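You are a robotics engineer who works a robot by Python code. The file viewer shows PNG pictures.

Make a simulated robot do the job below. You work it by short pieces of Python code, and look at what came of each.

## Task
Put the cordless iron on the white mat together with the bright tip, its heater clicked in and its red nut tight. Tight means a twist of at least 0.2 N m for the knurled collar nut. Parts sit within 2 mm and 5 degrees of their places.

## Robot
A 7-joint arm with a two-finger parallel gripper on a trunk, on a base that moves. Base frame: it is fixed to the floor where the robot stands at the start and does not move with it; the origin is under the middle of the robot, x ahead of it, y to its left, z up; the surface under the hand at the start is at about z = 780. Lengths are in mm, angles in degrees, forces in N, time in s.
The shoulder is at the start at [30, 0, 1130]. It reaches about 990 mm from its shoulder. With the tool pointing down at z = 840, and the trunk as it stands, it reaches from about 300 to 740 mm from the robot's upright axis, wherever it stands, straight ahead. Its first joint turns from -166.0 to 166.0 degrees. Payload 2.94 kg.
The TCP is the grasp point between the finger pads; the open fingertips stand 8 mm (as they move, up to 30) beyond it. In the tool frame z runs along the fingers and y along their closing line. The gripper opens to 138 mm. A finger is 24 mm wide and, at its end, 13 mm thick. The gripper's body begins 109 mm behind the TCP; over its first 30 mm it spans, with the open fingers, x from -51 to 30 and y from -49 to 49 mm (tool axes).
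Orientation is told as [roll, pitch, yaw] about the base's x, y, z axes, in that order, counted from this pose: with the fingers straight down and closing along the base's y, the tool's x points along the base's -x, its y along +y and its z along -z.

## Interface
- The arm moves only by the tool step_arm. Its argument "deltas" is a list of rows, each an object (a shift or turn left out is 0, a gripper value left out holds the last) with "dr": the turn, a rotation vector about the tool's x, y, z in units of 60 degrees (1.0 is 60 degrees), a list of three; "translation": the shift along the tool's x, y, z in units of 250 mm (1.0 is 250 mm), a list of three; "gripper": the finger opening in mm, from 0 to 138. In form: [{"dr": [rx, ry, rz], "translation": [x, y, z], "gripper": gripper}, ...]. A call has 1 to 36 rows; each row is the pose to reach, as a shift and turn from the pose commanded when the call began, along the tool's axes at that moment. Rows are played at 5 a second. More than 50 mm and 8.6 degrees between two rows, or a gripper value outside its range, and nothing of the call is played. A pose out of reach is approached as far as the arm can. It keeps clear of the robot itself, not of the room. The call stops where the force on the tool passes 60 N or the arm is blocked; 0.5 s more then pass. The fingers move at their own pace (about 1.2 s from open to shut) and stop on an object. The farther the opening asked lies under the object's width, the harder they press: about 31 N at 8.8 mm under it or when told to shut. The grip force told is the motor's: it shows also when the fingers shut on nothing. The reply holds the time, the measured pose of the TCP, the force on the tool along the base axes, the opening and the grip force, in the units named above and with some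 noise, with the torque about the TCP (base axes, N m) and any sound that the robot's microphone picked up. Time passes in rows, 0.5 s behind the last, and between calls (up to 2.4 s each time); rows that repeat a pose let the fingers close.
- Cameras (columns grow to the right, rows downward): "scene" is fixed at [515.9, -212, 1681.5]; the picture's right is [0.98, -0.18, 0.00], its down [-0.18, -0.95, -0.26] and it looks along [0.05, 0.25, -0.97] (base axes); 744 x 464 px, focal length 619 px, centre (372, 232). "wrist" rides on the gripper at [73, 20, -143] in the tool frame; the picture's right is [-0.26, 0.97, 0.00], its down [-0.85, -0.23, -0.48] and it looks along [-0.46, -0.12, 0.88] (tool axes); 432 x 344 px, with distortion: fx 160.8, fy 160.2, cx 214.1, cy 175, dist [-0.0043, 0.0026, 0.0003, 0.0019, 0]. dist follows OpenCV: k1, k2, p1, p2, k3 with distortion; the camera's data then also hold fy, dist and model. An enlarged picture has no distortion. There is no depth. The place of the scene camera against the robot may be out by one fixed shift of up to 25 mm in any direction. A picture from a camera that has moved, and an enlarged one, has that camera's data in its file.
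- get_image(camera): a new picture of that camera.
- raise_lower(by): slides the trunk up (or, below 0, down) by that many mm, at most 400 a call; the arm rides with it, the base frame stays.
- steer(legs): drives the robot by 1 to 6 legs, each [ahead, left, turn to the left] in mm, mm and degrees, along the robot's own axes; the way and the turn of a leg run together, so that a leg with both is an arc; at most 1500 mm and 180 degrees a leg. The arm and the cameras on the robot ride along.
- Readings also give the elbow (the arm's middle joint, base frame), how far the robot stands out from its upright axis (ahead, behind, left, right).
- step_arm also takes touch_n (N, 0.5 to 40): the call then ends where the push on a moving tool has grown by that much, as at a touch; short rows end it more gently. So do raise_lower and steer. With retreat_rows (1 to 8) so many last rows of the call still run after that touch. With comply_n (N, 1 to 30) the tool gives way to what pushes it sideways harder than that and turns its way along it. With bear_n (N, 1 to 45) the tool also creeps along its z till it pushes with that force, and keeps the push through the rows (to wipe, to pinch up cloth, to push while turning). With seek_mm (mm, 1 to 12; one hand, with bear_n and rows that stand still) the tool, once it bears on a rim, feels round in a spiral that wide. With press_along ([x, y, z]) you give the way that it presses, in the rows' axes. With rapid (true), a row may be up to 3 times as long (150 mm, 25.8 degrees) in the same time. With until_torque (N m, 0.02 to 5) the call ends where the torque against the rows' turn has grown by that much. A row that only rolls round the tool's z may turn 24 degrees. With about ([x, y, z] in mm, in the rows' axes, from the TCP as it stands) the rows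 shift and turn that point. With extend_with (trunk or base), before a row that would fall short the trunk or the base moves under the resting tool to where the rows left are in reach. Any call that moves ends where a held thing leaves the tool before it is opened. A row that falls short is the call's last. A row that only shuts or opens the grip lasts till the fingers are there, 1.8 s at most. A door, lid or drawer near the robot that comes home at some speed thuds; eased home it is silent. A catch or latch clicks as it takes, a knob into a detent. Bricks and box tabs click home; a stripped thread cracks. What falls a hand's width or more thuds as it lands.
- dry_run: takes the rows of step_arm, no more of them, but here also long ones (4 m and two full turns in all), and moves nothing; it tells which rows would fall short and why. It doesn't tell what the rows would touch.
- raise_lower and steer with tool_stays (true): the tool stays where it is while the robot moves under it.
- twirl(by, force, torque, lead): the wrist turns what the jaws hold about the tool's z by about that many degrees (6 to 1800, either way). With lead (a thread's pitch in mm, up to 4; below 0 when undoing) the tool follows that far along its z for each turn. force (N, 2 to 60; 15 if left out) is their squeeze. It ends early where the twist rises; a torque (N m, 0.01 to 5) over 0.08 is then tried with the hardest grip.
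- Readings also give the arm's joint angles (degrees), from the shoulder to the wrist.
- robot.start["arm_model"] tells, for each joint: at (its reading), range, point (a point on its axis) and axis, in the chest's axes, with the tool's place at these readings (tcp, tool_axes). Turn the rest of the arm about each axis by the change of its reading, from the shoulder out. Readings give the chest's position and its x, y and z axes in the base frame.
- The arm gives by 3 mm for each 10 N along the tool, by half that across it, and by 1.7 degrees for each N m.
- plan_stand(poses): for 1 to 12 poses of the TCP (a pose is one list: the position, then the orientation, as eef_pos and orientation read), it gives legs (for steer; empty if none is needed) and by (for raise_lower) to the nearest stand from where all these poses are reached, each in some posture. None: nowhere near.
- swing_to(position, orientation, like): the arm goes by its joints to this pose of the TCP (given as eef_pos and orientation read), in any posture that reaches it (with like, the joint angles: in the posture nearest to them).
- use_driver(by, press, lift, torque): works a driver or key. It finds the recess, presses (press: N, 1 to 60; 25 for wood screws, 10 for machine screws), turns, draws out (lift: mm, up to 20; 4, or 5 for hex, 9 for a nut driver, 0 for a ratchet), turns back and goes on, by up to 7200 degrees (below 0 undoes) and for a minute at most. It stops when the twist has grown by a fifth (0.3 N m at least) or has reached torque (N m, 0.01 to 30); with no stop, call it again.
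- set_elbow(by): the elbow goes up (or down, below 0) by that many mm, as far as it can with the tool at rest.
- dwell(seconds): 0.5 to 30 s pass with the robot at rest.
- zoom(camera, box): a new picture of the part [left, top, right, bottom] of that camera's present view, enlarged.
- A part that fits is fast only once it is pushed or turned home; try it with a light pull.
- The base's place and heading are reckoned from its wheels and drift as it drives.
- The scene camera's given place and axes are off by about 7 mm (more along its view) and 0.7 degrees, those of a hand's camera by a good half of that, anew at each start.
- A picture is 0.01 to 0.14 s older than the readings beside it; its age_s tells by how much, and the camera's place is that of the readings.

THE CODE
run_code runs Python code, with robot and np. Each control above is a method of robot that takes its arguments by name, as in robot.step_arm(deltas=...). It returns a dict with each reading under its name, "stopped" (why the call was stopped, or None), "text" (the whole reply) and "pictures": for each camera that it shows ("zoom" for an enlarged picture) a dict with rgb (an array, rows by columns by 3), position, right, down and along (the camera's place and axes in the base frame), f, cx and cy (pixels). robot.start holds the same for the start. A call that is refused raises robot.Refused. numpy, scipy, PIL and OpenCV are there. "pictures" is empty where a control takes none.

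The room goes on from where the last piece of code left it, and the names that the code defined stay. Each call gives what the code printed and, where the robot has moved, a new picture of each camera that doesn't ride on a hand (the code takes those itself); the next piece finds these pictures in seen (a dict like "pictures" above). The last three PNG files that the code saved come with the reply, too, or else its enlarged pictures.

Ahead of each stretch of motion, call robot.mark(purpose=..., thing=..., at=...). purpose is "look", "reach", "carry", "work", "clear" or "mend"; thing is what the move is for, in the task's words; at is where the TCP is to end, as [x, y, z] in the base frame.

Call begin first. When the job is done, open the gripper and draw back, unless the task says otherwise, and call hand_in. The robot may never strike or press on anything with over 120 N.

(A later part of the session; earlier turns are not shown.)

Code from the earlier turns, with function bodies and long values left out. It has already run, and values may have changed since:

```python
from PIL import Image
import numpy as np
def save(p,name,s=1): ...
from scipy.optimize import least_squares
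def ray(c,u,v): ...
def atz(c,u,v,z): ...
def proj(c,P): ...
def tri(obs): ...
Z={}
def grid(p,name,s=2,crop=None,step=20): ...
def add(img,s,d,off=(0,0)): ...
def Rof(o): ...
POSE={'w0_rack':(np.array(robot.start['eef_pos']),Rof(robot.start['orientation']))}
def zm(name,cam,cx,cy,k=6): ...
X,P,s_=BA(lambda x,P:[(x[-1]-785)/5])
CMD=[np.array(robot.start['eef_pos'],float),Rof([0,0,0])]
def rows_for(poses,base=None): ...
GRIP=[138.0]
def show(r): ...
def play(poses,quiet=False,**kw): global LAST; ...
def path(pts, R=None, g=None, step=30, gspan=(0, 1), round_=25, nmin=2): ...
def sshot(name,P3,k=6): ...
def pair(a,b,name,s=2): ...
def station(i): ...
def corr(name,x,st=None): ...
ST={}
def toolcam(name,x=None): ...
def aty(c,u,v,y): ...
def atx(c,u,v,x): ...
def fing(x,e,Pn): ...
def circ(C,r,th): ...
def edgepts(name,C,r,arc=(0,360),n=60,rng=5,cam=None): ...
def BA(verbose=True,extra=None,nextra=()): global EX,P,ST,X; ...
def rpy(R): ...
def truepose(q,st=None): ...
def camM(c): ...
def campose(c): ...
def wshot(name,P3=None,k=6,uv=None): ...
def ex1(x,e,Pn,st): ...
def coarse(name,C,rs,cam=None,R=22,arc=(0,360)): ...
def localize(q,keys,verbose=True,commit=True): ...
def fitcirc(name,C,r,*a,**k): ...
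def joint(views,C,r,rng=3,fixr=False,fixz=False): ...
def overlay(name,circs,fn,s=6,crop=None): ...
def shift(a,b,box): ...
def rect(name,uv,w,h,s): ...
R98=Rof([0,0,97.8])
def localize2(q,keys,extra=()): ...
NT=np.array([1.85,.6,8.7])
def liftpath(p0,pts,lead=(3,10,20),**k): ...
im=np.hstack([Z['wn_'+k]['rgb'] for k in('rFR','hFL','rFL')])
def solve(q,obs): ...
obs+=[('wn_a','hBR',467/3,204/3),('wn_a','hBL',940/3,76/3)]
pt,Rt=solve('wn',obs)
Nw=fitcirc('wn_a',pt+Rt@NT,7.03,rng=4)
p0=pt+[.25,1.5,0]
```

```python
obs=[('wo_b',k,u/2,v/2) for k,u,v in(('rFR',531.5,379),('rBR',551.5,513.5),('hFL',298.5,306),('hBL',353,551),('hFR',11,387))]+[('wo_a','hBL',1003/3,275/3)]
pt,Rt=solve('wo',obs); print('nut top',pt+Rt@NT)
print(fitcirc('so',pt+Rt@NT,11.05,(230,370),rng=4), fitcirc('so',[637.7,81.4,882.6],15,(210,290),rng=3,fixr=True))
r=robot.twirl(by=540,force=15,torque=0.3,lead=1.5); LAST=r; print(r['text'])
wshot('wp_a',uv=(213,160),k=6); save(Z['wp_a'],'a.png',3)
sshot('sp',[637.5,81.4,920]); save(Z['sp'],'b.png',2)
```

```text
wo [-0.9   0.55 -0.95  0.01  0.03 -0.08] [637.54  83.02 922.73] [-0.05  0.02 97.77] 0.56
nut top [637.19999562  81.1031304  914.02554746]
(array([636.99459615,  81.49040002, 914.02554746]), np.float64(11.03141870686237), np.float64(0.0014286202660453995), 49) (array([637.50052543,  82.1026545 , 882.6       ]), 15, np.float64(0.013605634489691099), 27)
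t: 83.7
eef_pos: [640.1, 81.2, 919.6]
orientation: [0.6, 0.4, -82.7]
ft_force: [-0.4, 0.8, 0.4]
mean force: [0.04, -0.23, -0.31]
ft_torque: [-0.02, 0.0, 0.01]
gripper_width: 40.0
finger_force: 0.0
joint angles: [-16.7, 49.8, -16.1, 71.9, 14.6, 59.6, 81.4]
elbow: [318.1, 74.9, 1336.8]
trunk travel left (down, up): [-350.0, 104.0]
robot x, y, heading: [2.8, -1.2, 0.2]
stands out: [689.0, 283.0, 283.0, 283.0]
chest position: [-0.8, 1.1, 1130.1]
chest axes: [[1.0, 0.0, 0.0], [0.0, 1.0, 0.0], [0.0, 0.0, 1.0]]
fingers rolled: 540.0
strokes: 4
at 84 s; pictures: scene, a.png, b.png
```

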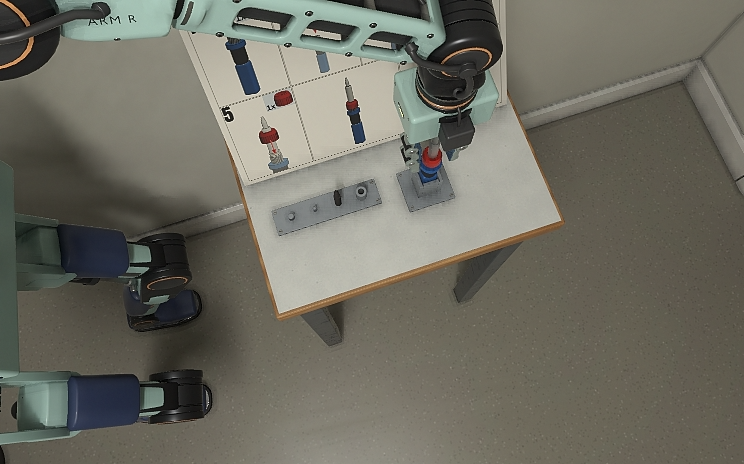

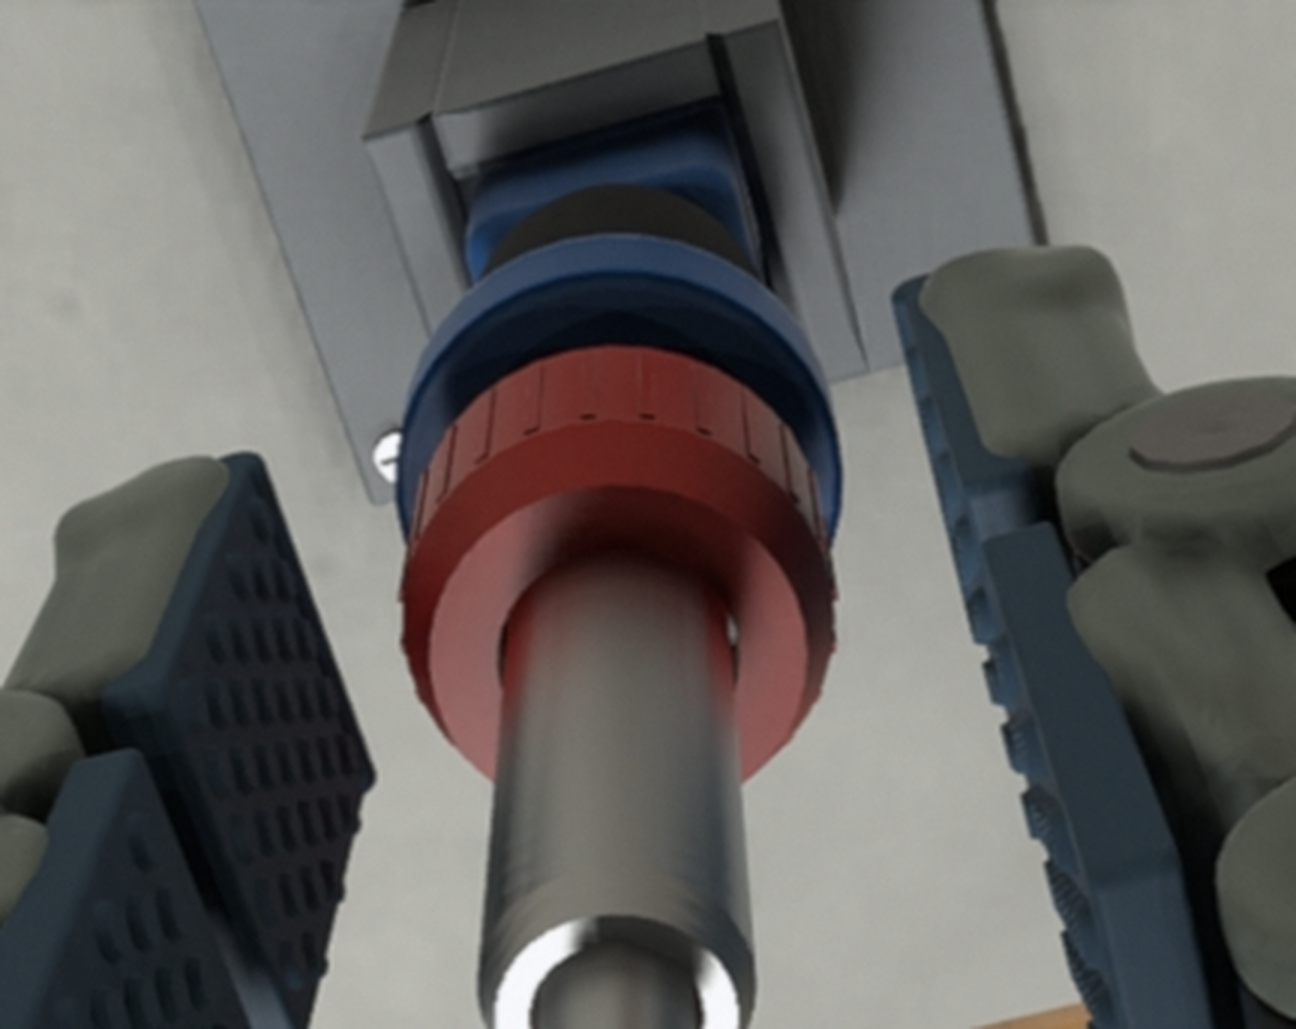

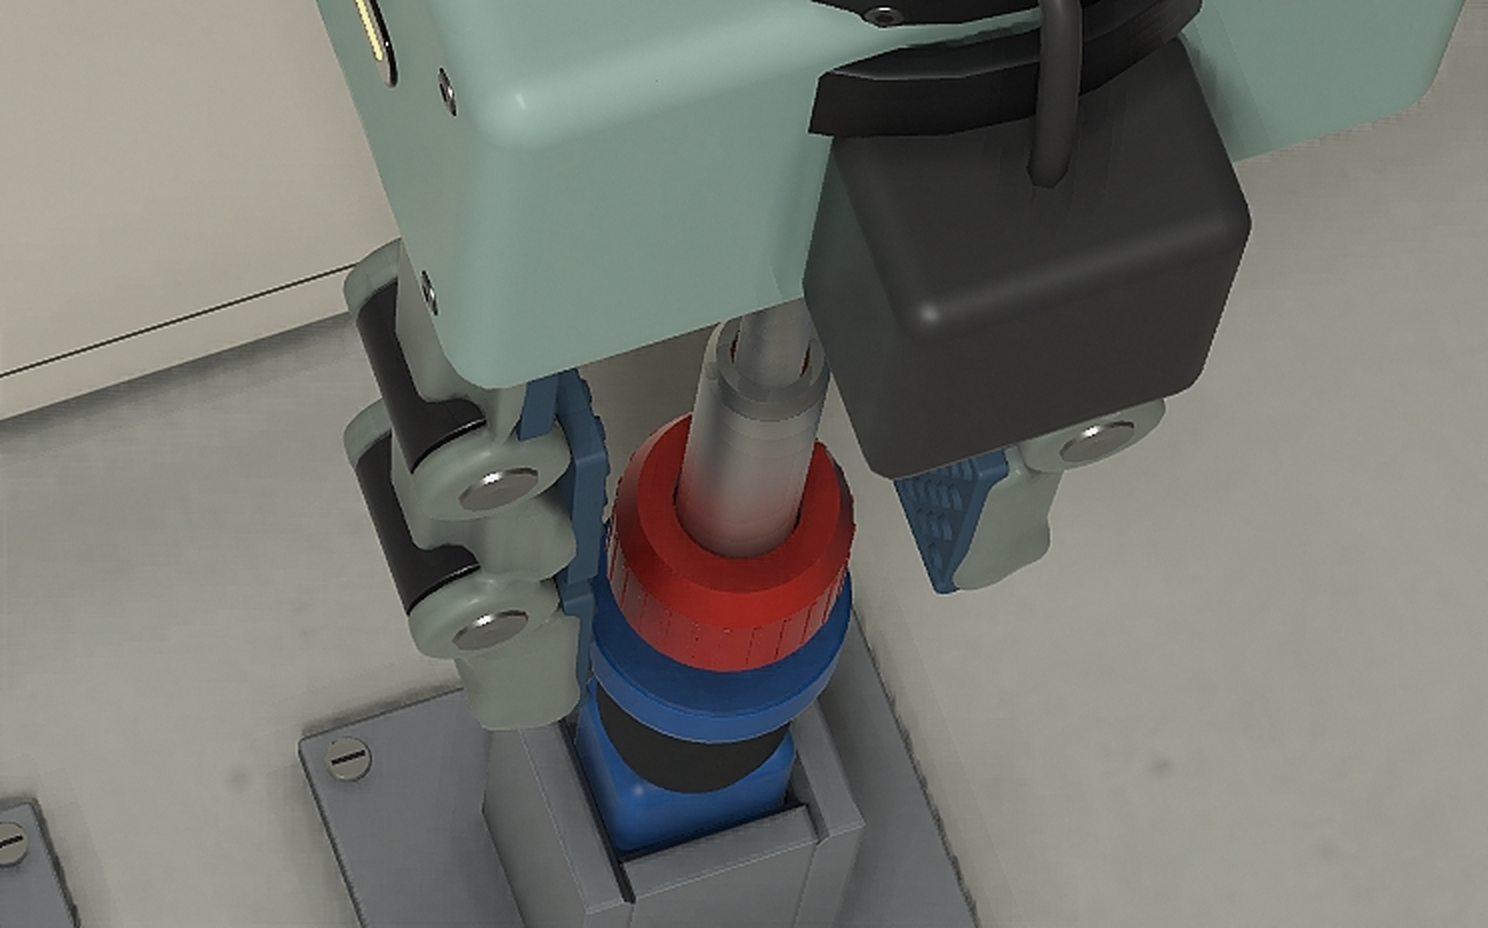

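```python
def heights(w,s,warc,sarc_n=(180,380),sarc_c=(215,330),zn=912):
    ST.setdefault(station(w),np.zeros(6))
    cw=corr(w,X); cs=corr(s,X)
    n0=coarse(w,np.array([637.7,81.3,zn]),[11.05],arc=warc,R=20); n1=coarse(s,np.array([637.7,81.3,zn]),[11.05],arc=sarc_n,R=8)
    a=fitcirc(w,n0,11.05,warc,rng=2.5); b=fitcirc(s,n1,11.05,sarc_n,rng=2.5)
    Pn,e=tri([(cw,*proj(cw,a[0])[0]),(cs,*proj(cs,b[0])[0])]); print('nut',a,b,Pn.round(2),np.round(e,2))
    return Pn
wshot('wp_b',[640,80,790],k=3.5); save(Z['wp_b'],'a.png',2.5)
ST['wp']=np.zeros(6)
for k in('hFL','hFR','hBL','hBR','rFR','rBR'): print(k,(proj(corr('wp_b',X),P[k])*2.5).round())
```

```text
hFL [[409. 589.]]
hFR [[698. 513.]]
hBL [[323. 336.]]
hBR [[635. 245.]]
rFR [[164. 524.]]
rBR [[104. 383.]]
at 84 s; pictures: a.png
```

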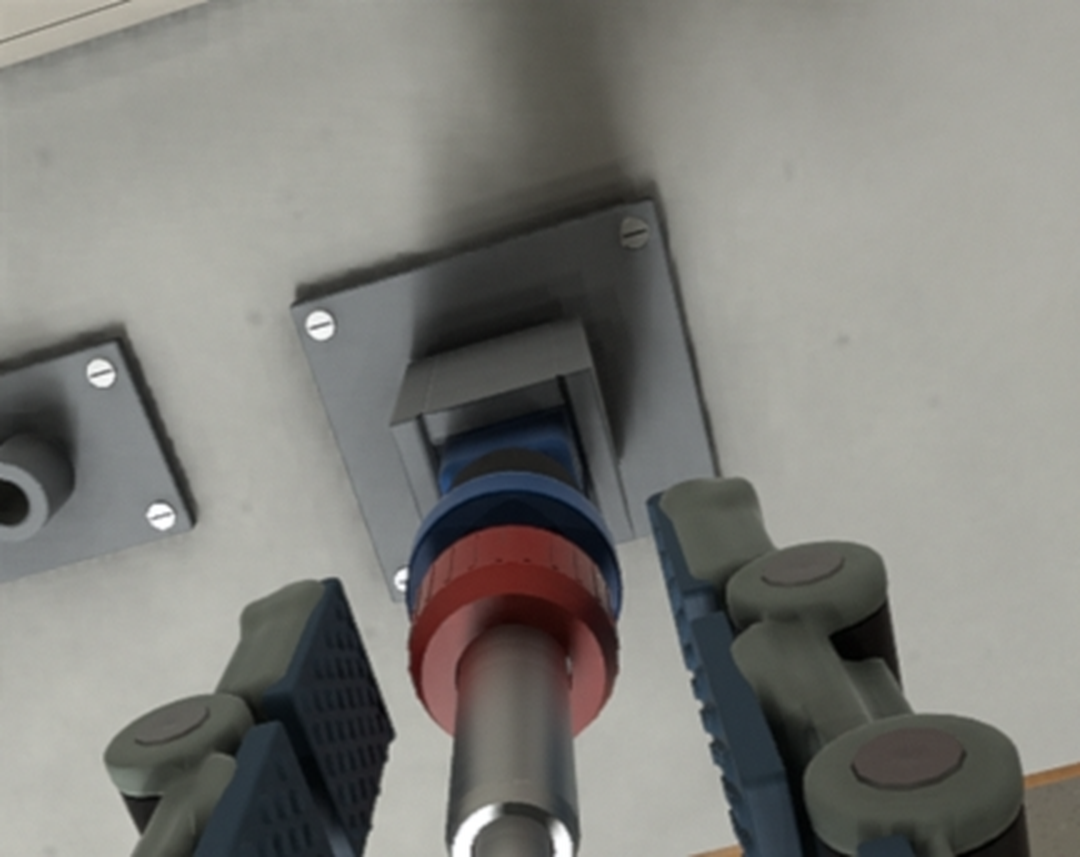

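```python
obs=[('wp_b',k,u/2.5,v/2.5) for k,u,v in(('rFR',160.5,516),('rBR',101,373),('hBL',319.5,325),('hBR',635,233),('hFL',406,579))]
pt,Rt=solve('wp',obs)
Pn=heights('wp_a','sp',(-30,210)); print(Rt.T@(Pn-pt))
print('sleeve top',joint([('wp_a',(30,150)),('sp',(190,350))],[638,81.3,949.5],5.6,rng=5))
print('collar',joint([('wp_a',(50,130)),('sp',(200,330))],[637.7,81.5,882.6],15,rng=3,fixr=True))
```

```text
wp [-0.05 -2.08 -0.46 -0.02 -0.01 -0.01] [638.07  79.28 919.8 ] [  0.6    0.48 -82.51] 0.85
nut (array([638.38824876,  81.51057501, 912.        ]), np.float64(10.962467645001185), np.float64(0.002707479351180986), 54) (array([637.44724858,  80.79386389, 912.        ]), np.float64(11.022154589827329), np.float64(0.002717983362058085), 52) [637.97  81.12 910.93] [0.35 0.35]
[1.75714372 0.05163769 8.88433448]
sleeve top (array([638.05604633,  81.1230149 , 949.13592262]), np.float64(5.073877093596549), np.float64(0.04066730955281006))
collar (array([637.73335166,  81.13101942, 883.76968535]), np.float64(15.0), np.float64(0.05787309527478701))
at 84 s; pictures: none, as the robot has not moved
```

```python
robot.mark(purpose='work',thing='red nut',at=[638.1,79.3,917])
r=robot.twirl(by=1200,force=15,torque=0.3,lead=1.5); LAST=r; print(r['text'])
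wshot('wq_a',uv=(213,160),k=6); save(Z['wq_a'],'a.png',2.5)
wshot('wq_b',[630,80,790],k=3); save(Z['wq_b'],'c.png',2.5)
sshot('sq',[637.5,81.4,920]); save(Z['sq'],'b.png',2)
ST['wq']=np.zeros(6)
for k in('hFL','hFR','hBL','hBR','rFR','rBR'): print(k,(proj(corr('wq_b',X),P[k])*2.5).round())
```

```text
t: 125.5
eef_pos: [639.1, 81.3, 918.2]
orientation: [0.8, 0.1, -45.8]
ft_force: [0.1, -0.5, 0.3]
mean force: [-0.14, 0.1, 0.41]
ft_torque: [-0.01, 0.0, 0.0]
gripper_width: 39.8
finger_force: 0.1
joint angles: [-11.8, 49.1, -7.7, 72.1, 7.6, 58.6, 48.7]
elbow: [318.5, 53.7, 1341.2]
trunk travel left (down, up): [-350.0, 104.0]
robot x, y, heading: [2.8, -1.2, 0.2]
stands out: [693.0, 283.0, 283.0, 283.0]
chest position: [-0.8, 1.1, 1130.1]
chest axes: [[1.0, 0.0, 0.0], [0.0, 1.0, 0.0], [0.0, 0.0, 1.0]]
fingers rolled: 536.0
strokes: 6
stopped: the twist at the wrist rose to the torque asked for
hFL [[397. 503.]]
hFR [[641. 591.]]
hBL [[471. 276.]]
hBR [[733. 380.]]
rFR [[240. 321.]]
rBR [[274. 181.]]
at 126 s; pictures: scene, a.png, c.png, b.png
```

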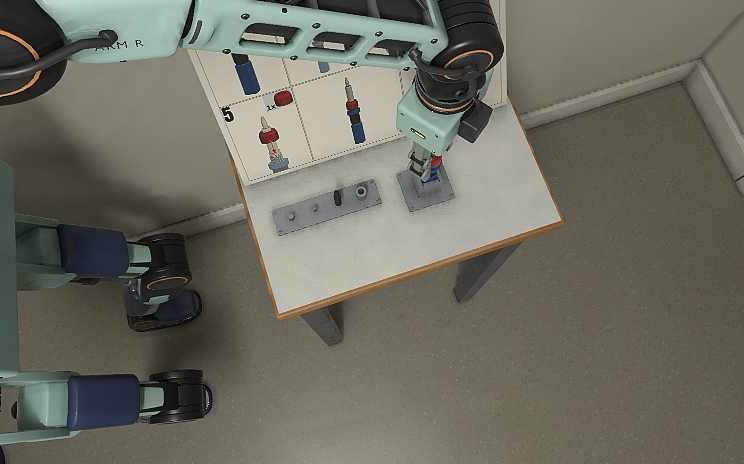

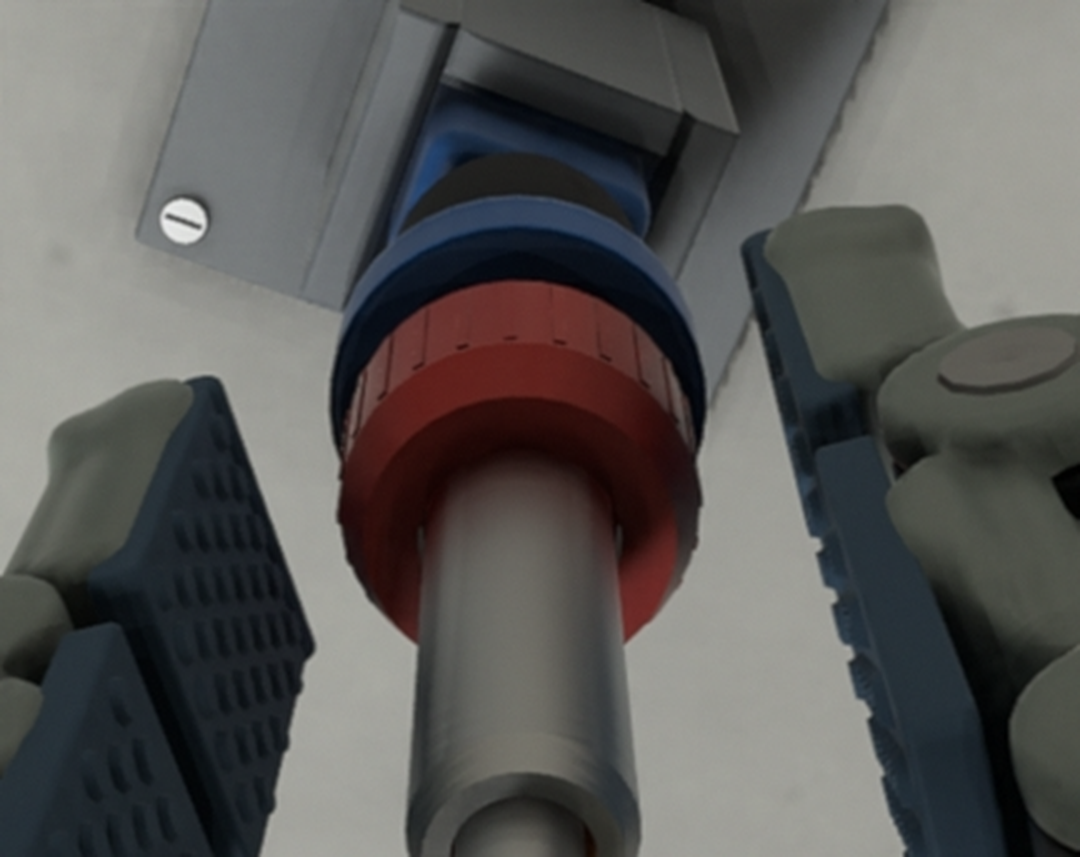

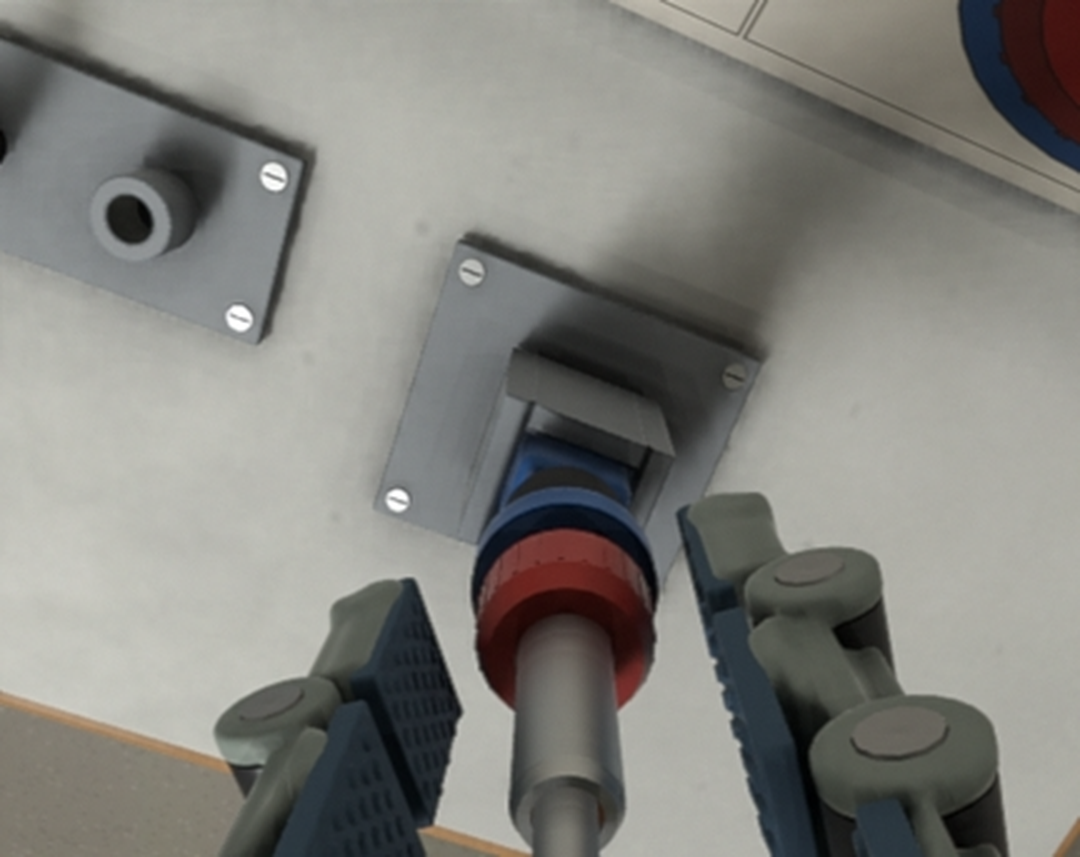

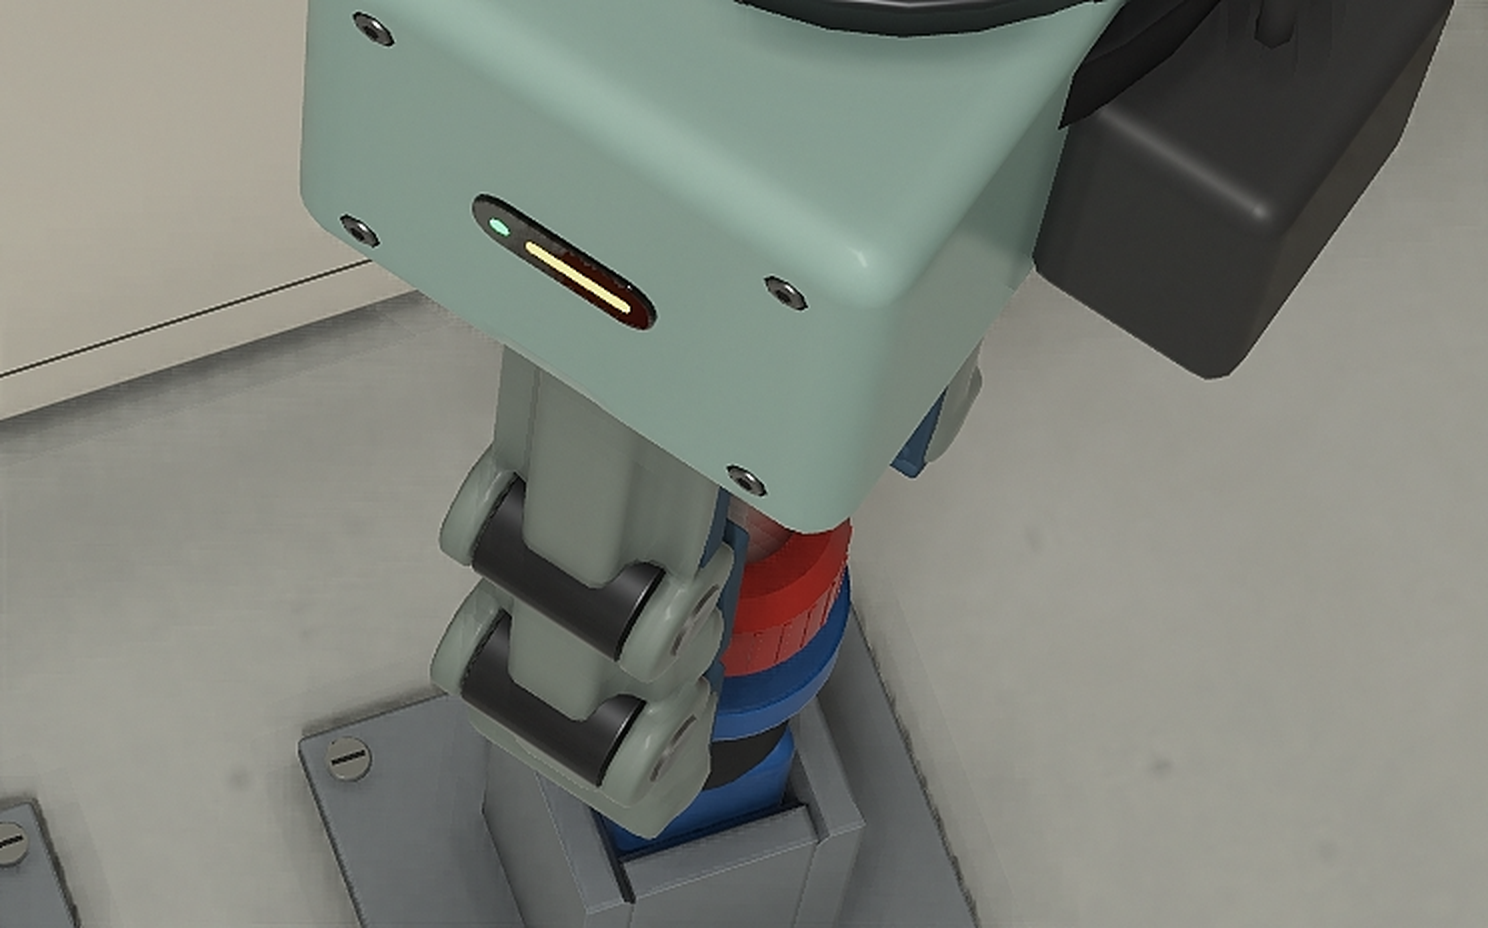

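```python
obs=[('wq_b',k,u/2.5,v/2.5) for k,u,v in(('rFR',239,317.5),('rBR',273,176.5),('hBL',471,271.5),('hBR',734.5,376),('hFL',397,500))]
pt,Rt=solve('wq',obs)
Nq=joint([('wq_a',(0,160)),('sq',(270,340))],[637.9,81.4,909],11.0,rng=4,fixr=True); print('nut top',Nq)
Cq=joint([('wq_a',(70,170)),('sq',(255,335))],[637.8,81.5,883.3],15,rng=3,fixr=True); print('collar',Cq)
Sq=fitcirc('wq_a',[Nq[0][0],Nq[0][1],949.3],5.6,(50,190),rng=6); print('sleeve',Sq)
a=overlay('wq_a',[(Nq[0],11),(Cq[0],15),(Sq[0],5.6)],'a.png',4,(110,50,310,343))
b=overlay('sq',[(Nq[0],11),(Cq[0],15)],'b.png',8,(340,240,440,390))
```

```text
wq [ 0.37 -0.81 -0.47 -0.   -0.01 -0.03] [638.71  79.52 917.61] [  0.89   0.09 -45.87] 0.24
nut top (array([637.97691032,  81.68550583, 908.6439617 ]), np.float64(11.0), np.float64(0.04740298595487147))
collar (array([637.96610808,  81.57446268, 883.7133951 ]), np.float64(15.0), np.float64(0.043084437122010044))
sleeve (array([638.07978845,  81.61582793, 949.3       ]), np.float64(5.667788989718178), np.float64(0.002853665090800206), 53)
at 126 s; pictures: a.png, b.png
```

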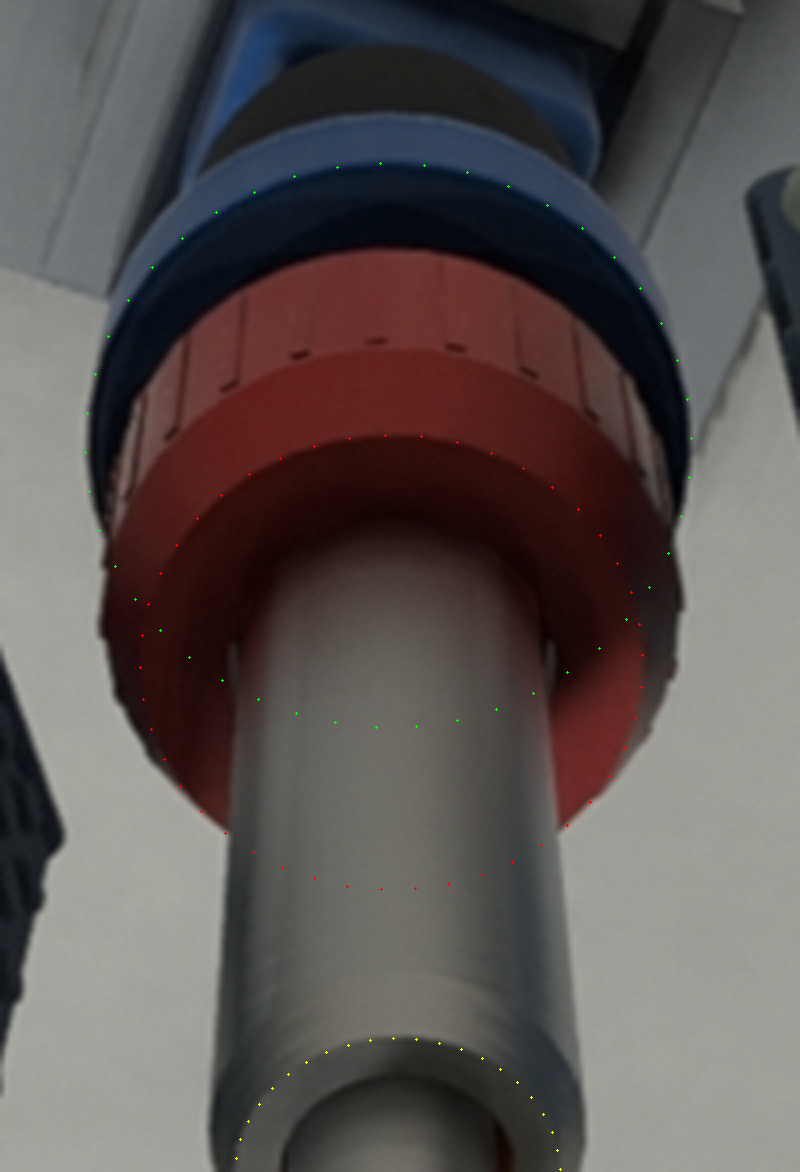

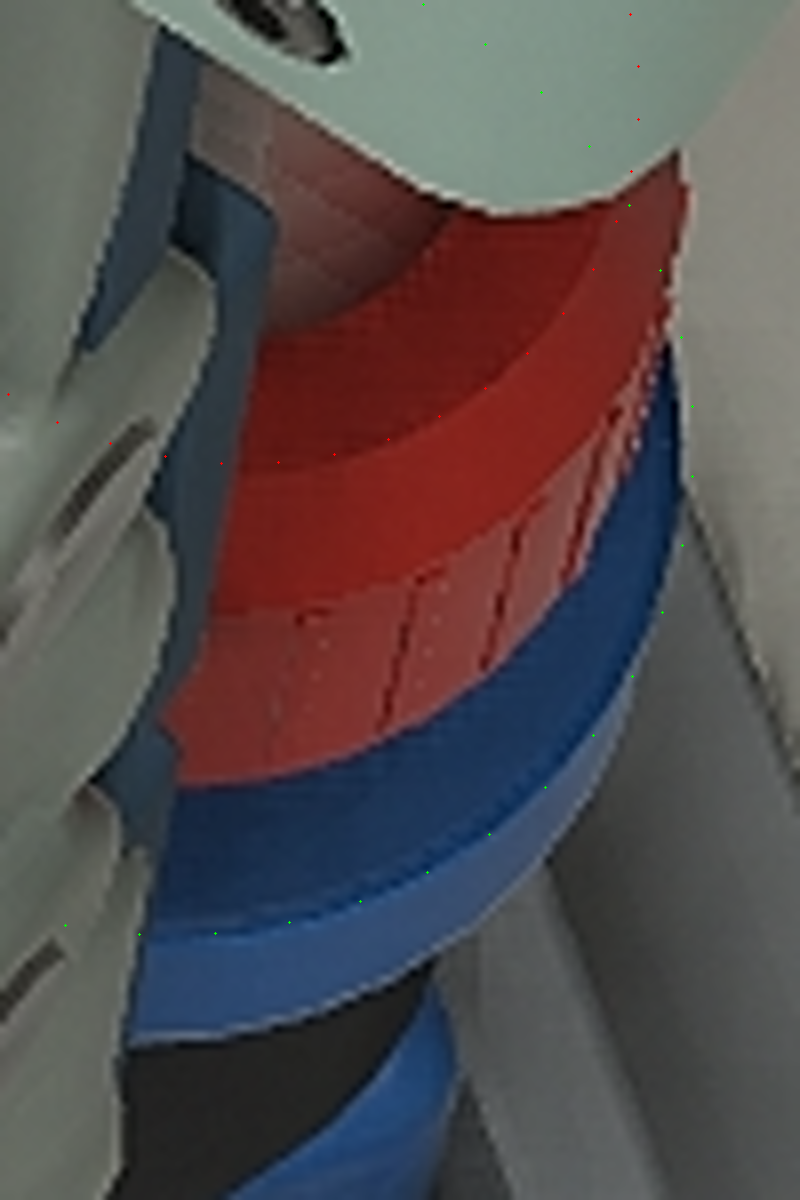

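```python
CMD[0]=pt.copy(); CMD[1]=Rof(LAST['orientation']); GRIP[0]=40
rows=path([pt+[0,0,125],[560,70,1065]],R=Rof([0,0,-46]),g=80,step=40,gspan=(.1,.9),round_=25)
print(robot.dry_run(deltas=rows_for(rows))['text'])
robot.mark(purpose='clear',thing='cordless iron',at=[560,70,1065])
r=play(rows)
sshot('sz',[637.5,81.4,900]); save(Z['sz'],'a.png',2)
sshot('sy',[490,70,800]); save(Z['sy'],'b.png',1.5)
wshot('wz_a',[638,81.5,915],k=5); save(Z['wz_a'],'c.png',2.5)
```

```text
every row is in reach
{'stopped': None, 't': 128.0, 'eef_pos': [560.7, 71.3, 1064.5], 'orientation': [0.2, -0.2, -45.9], 'ft_force': [-0.6, -0.2, -0.7], 'ft_torque': [0.02, 0.05, 0.0], 'gripper_width': 79.7, 'finger_force': 0.1}
joint angles: [-14.4, 27.7, -9.5, 84.2, 4.6, 68.3, 50.1] | joints allow a turn about the tool's z of: [160.0, -260.0]
at 128 s; pictures: scene, a.png, b.png, c.png
```

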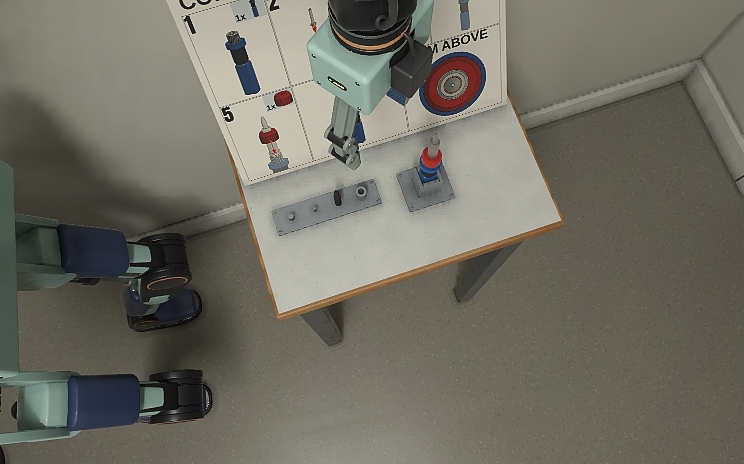

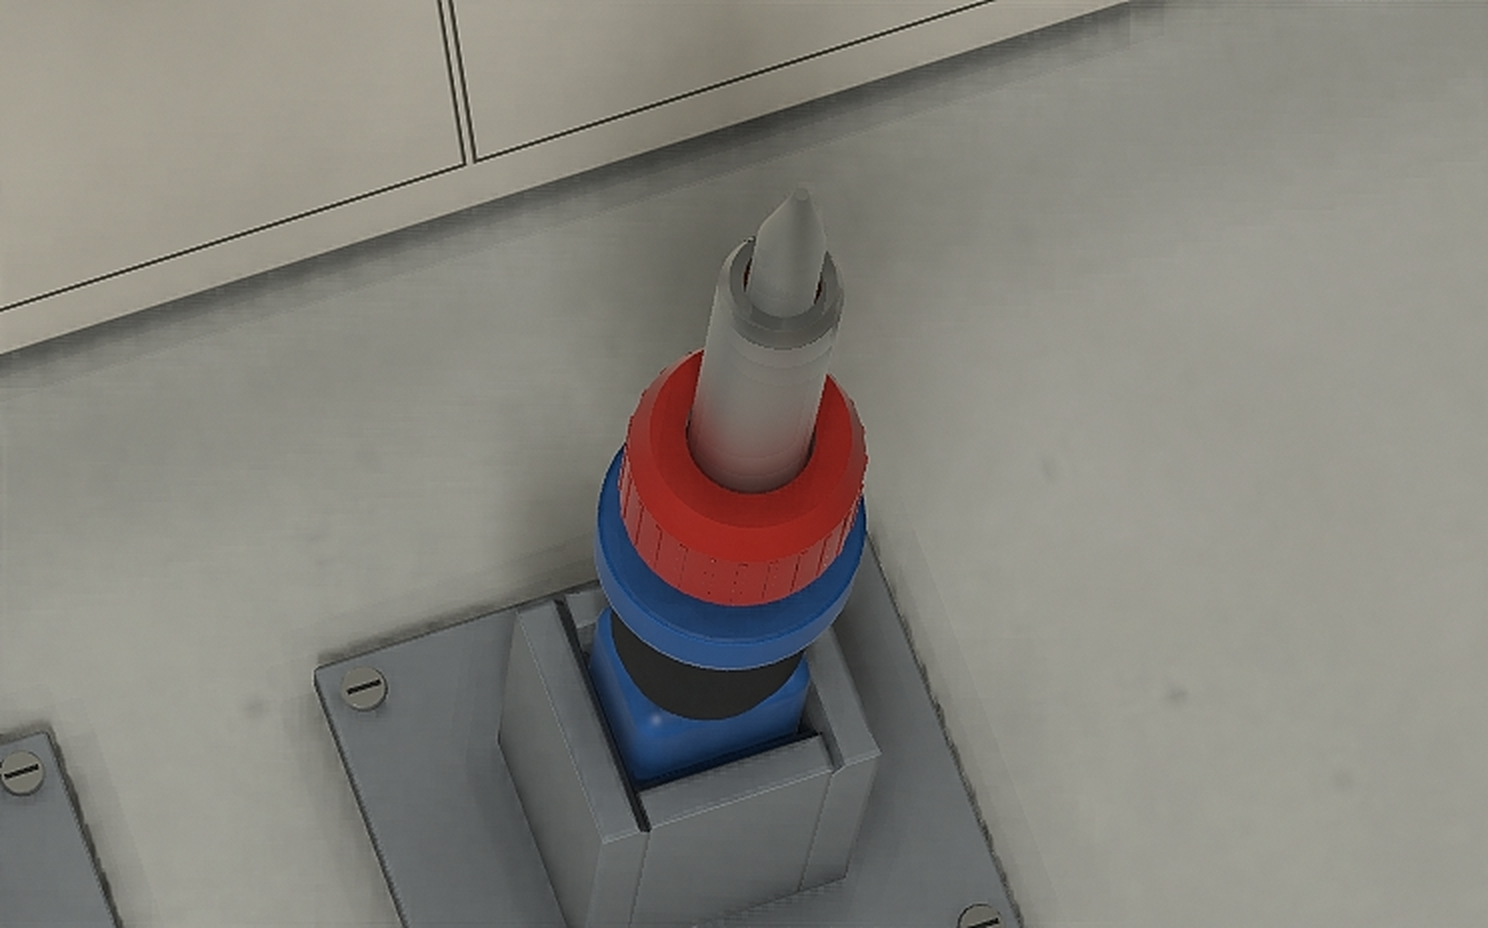

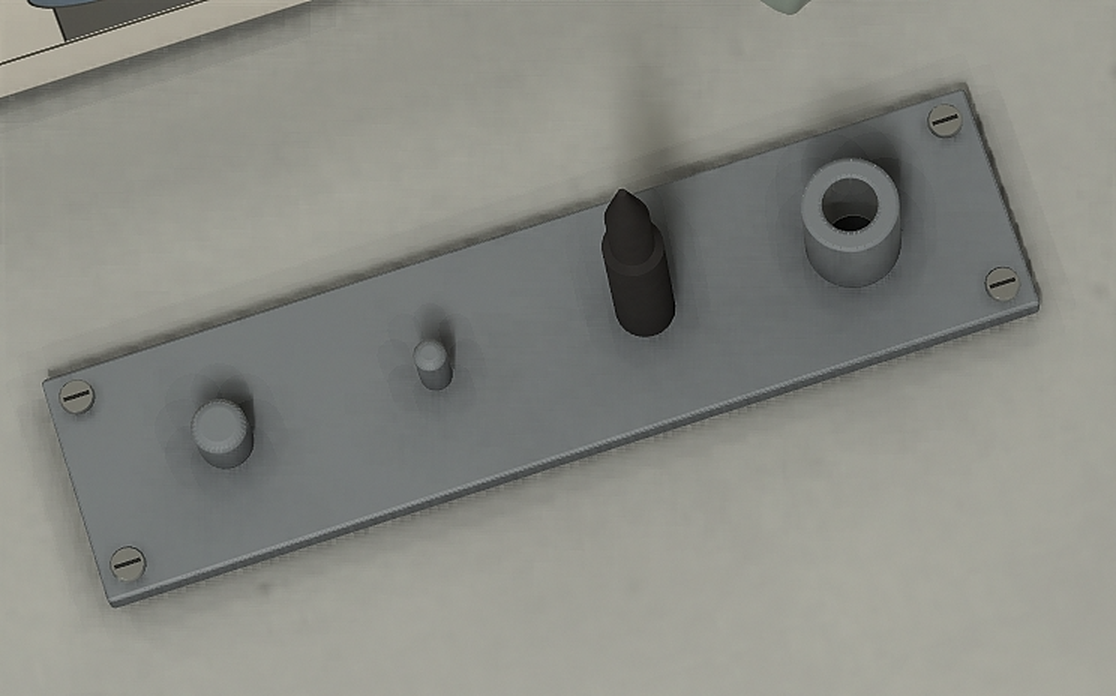

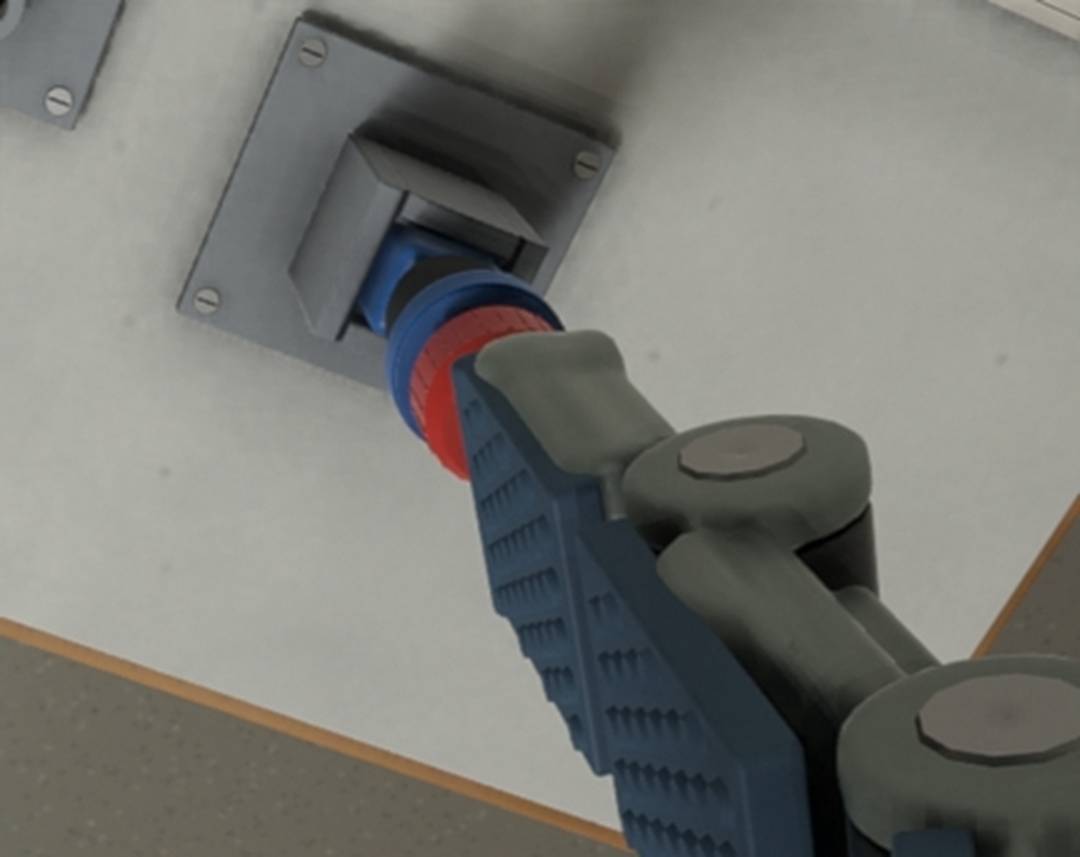

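Request:
hand_in()

```text
Handed in.
```

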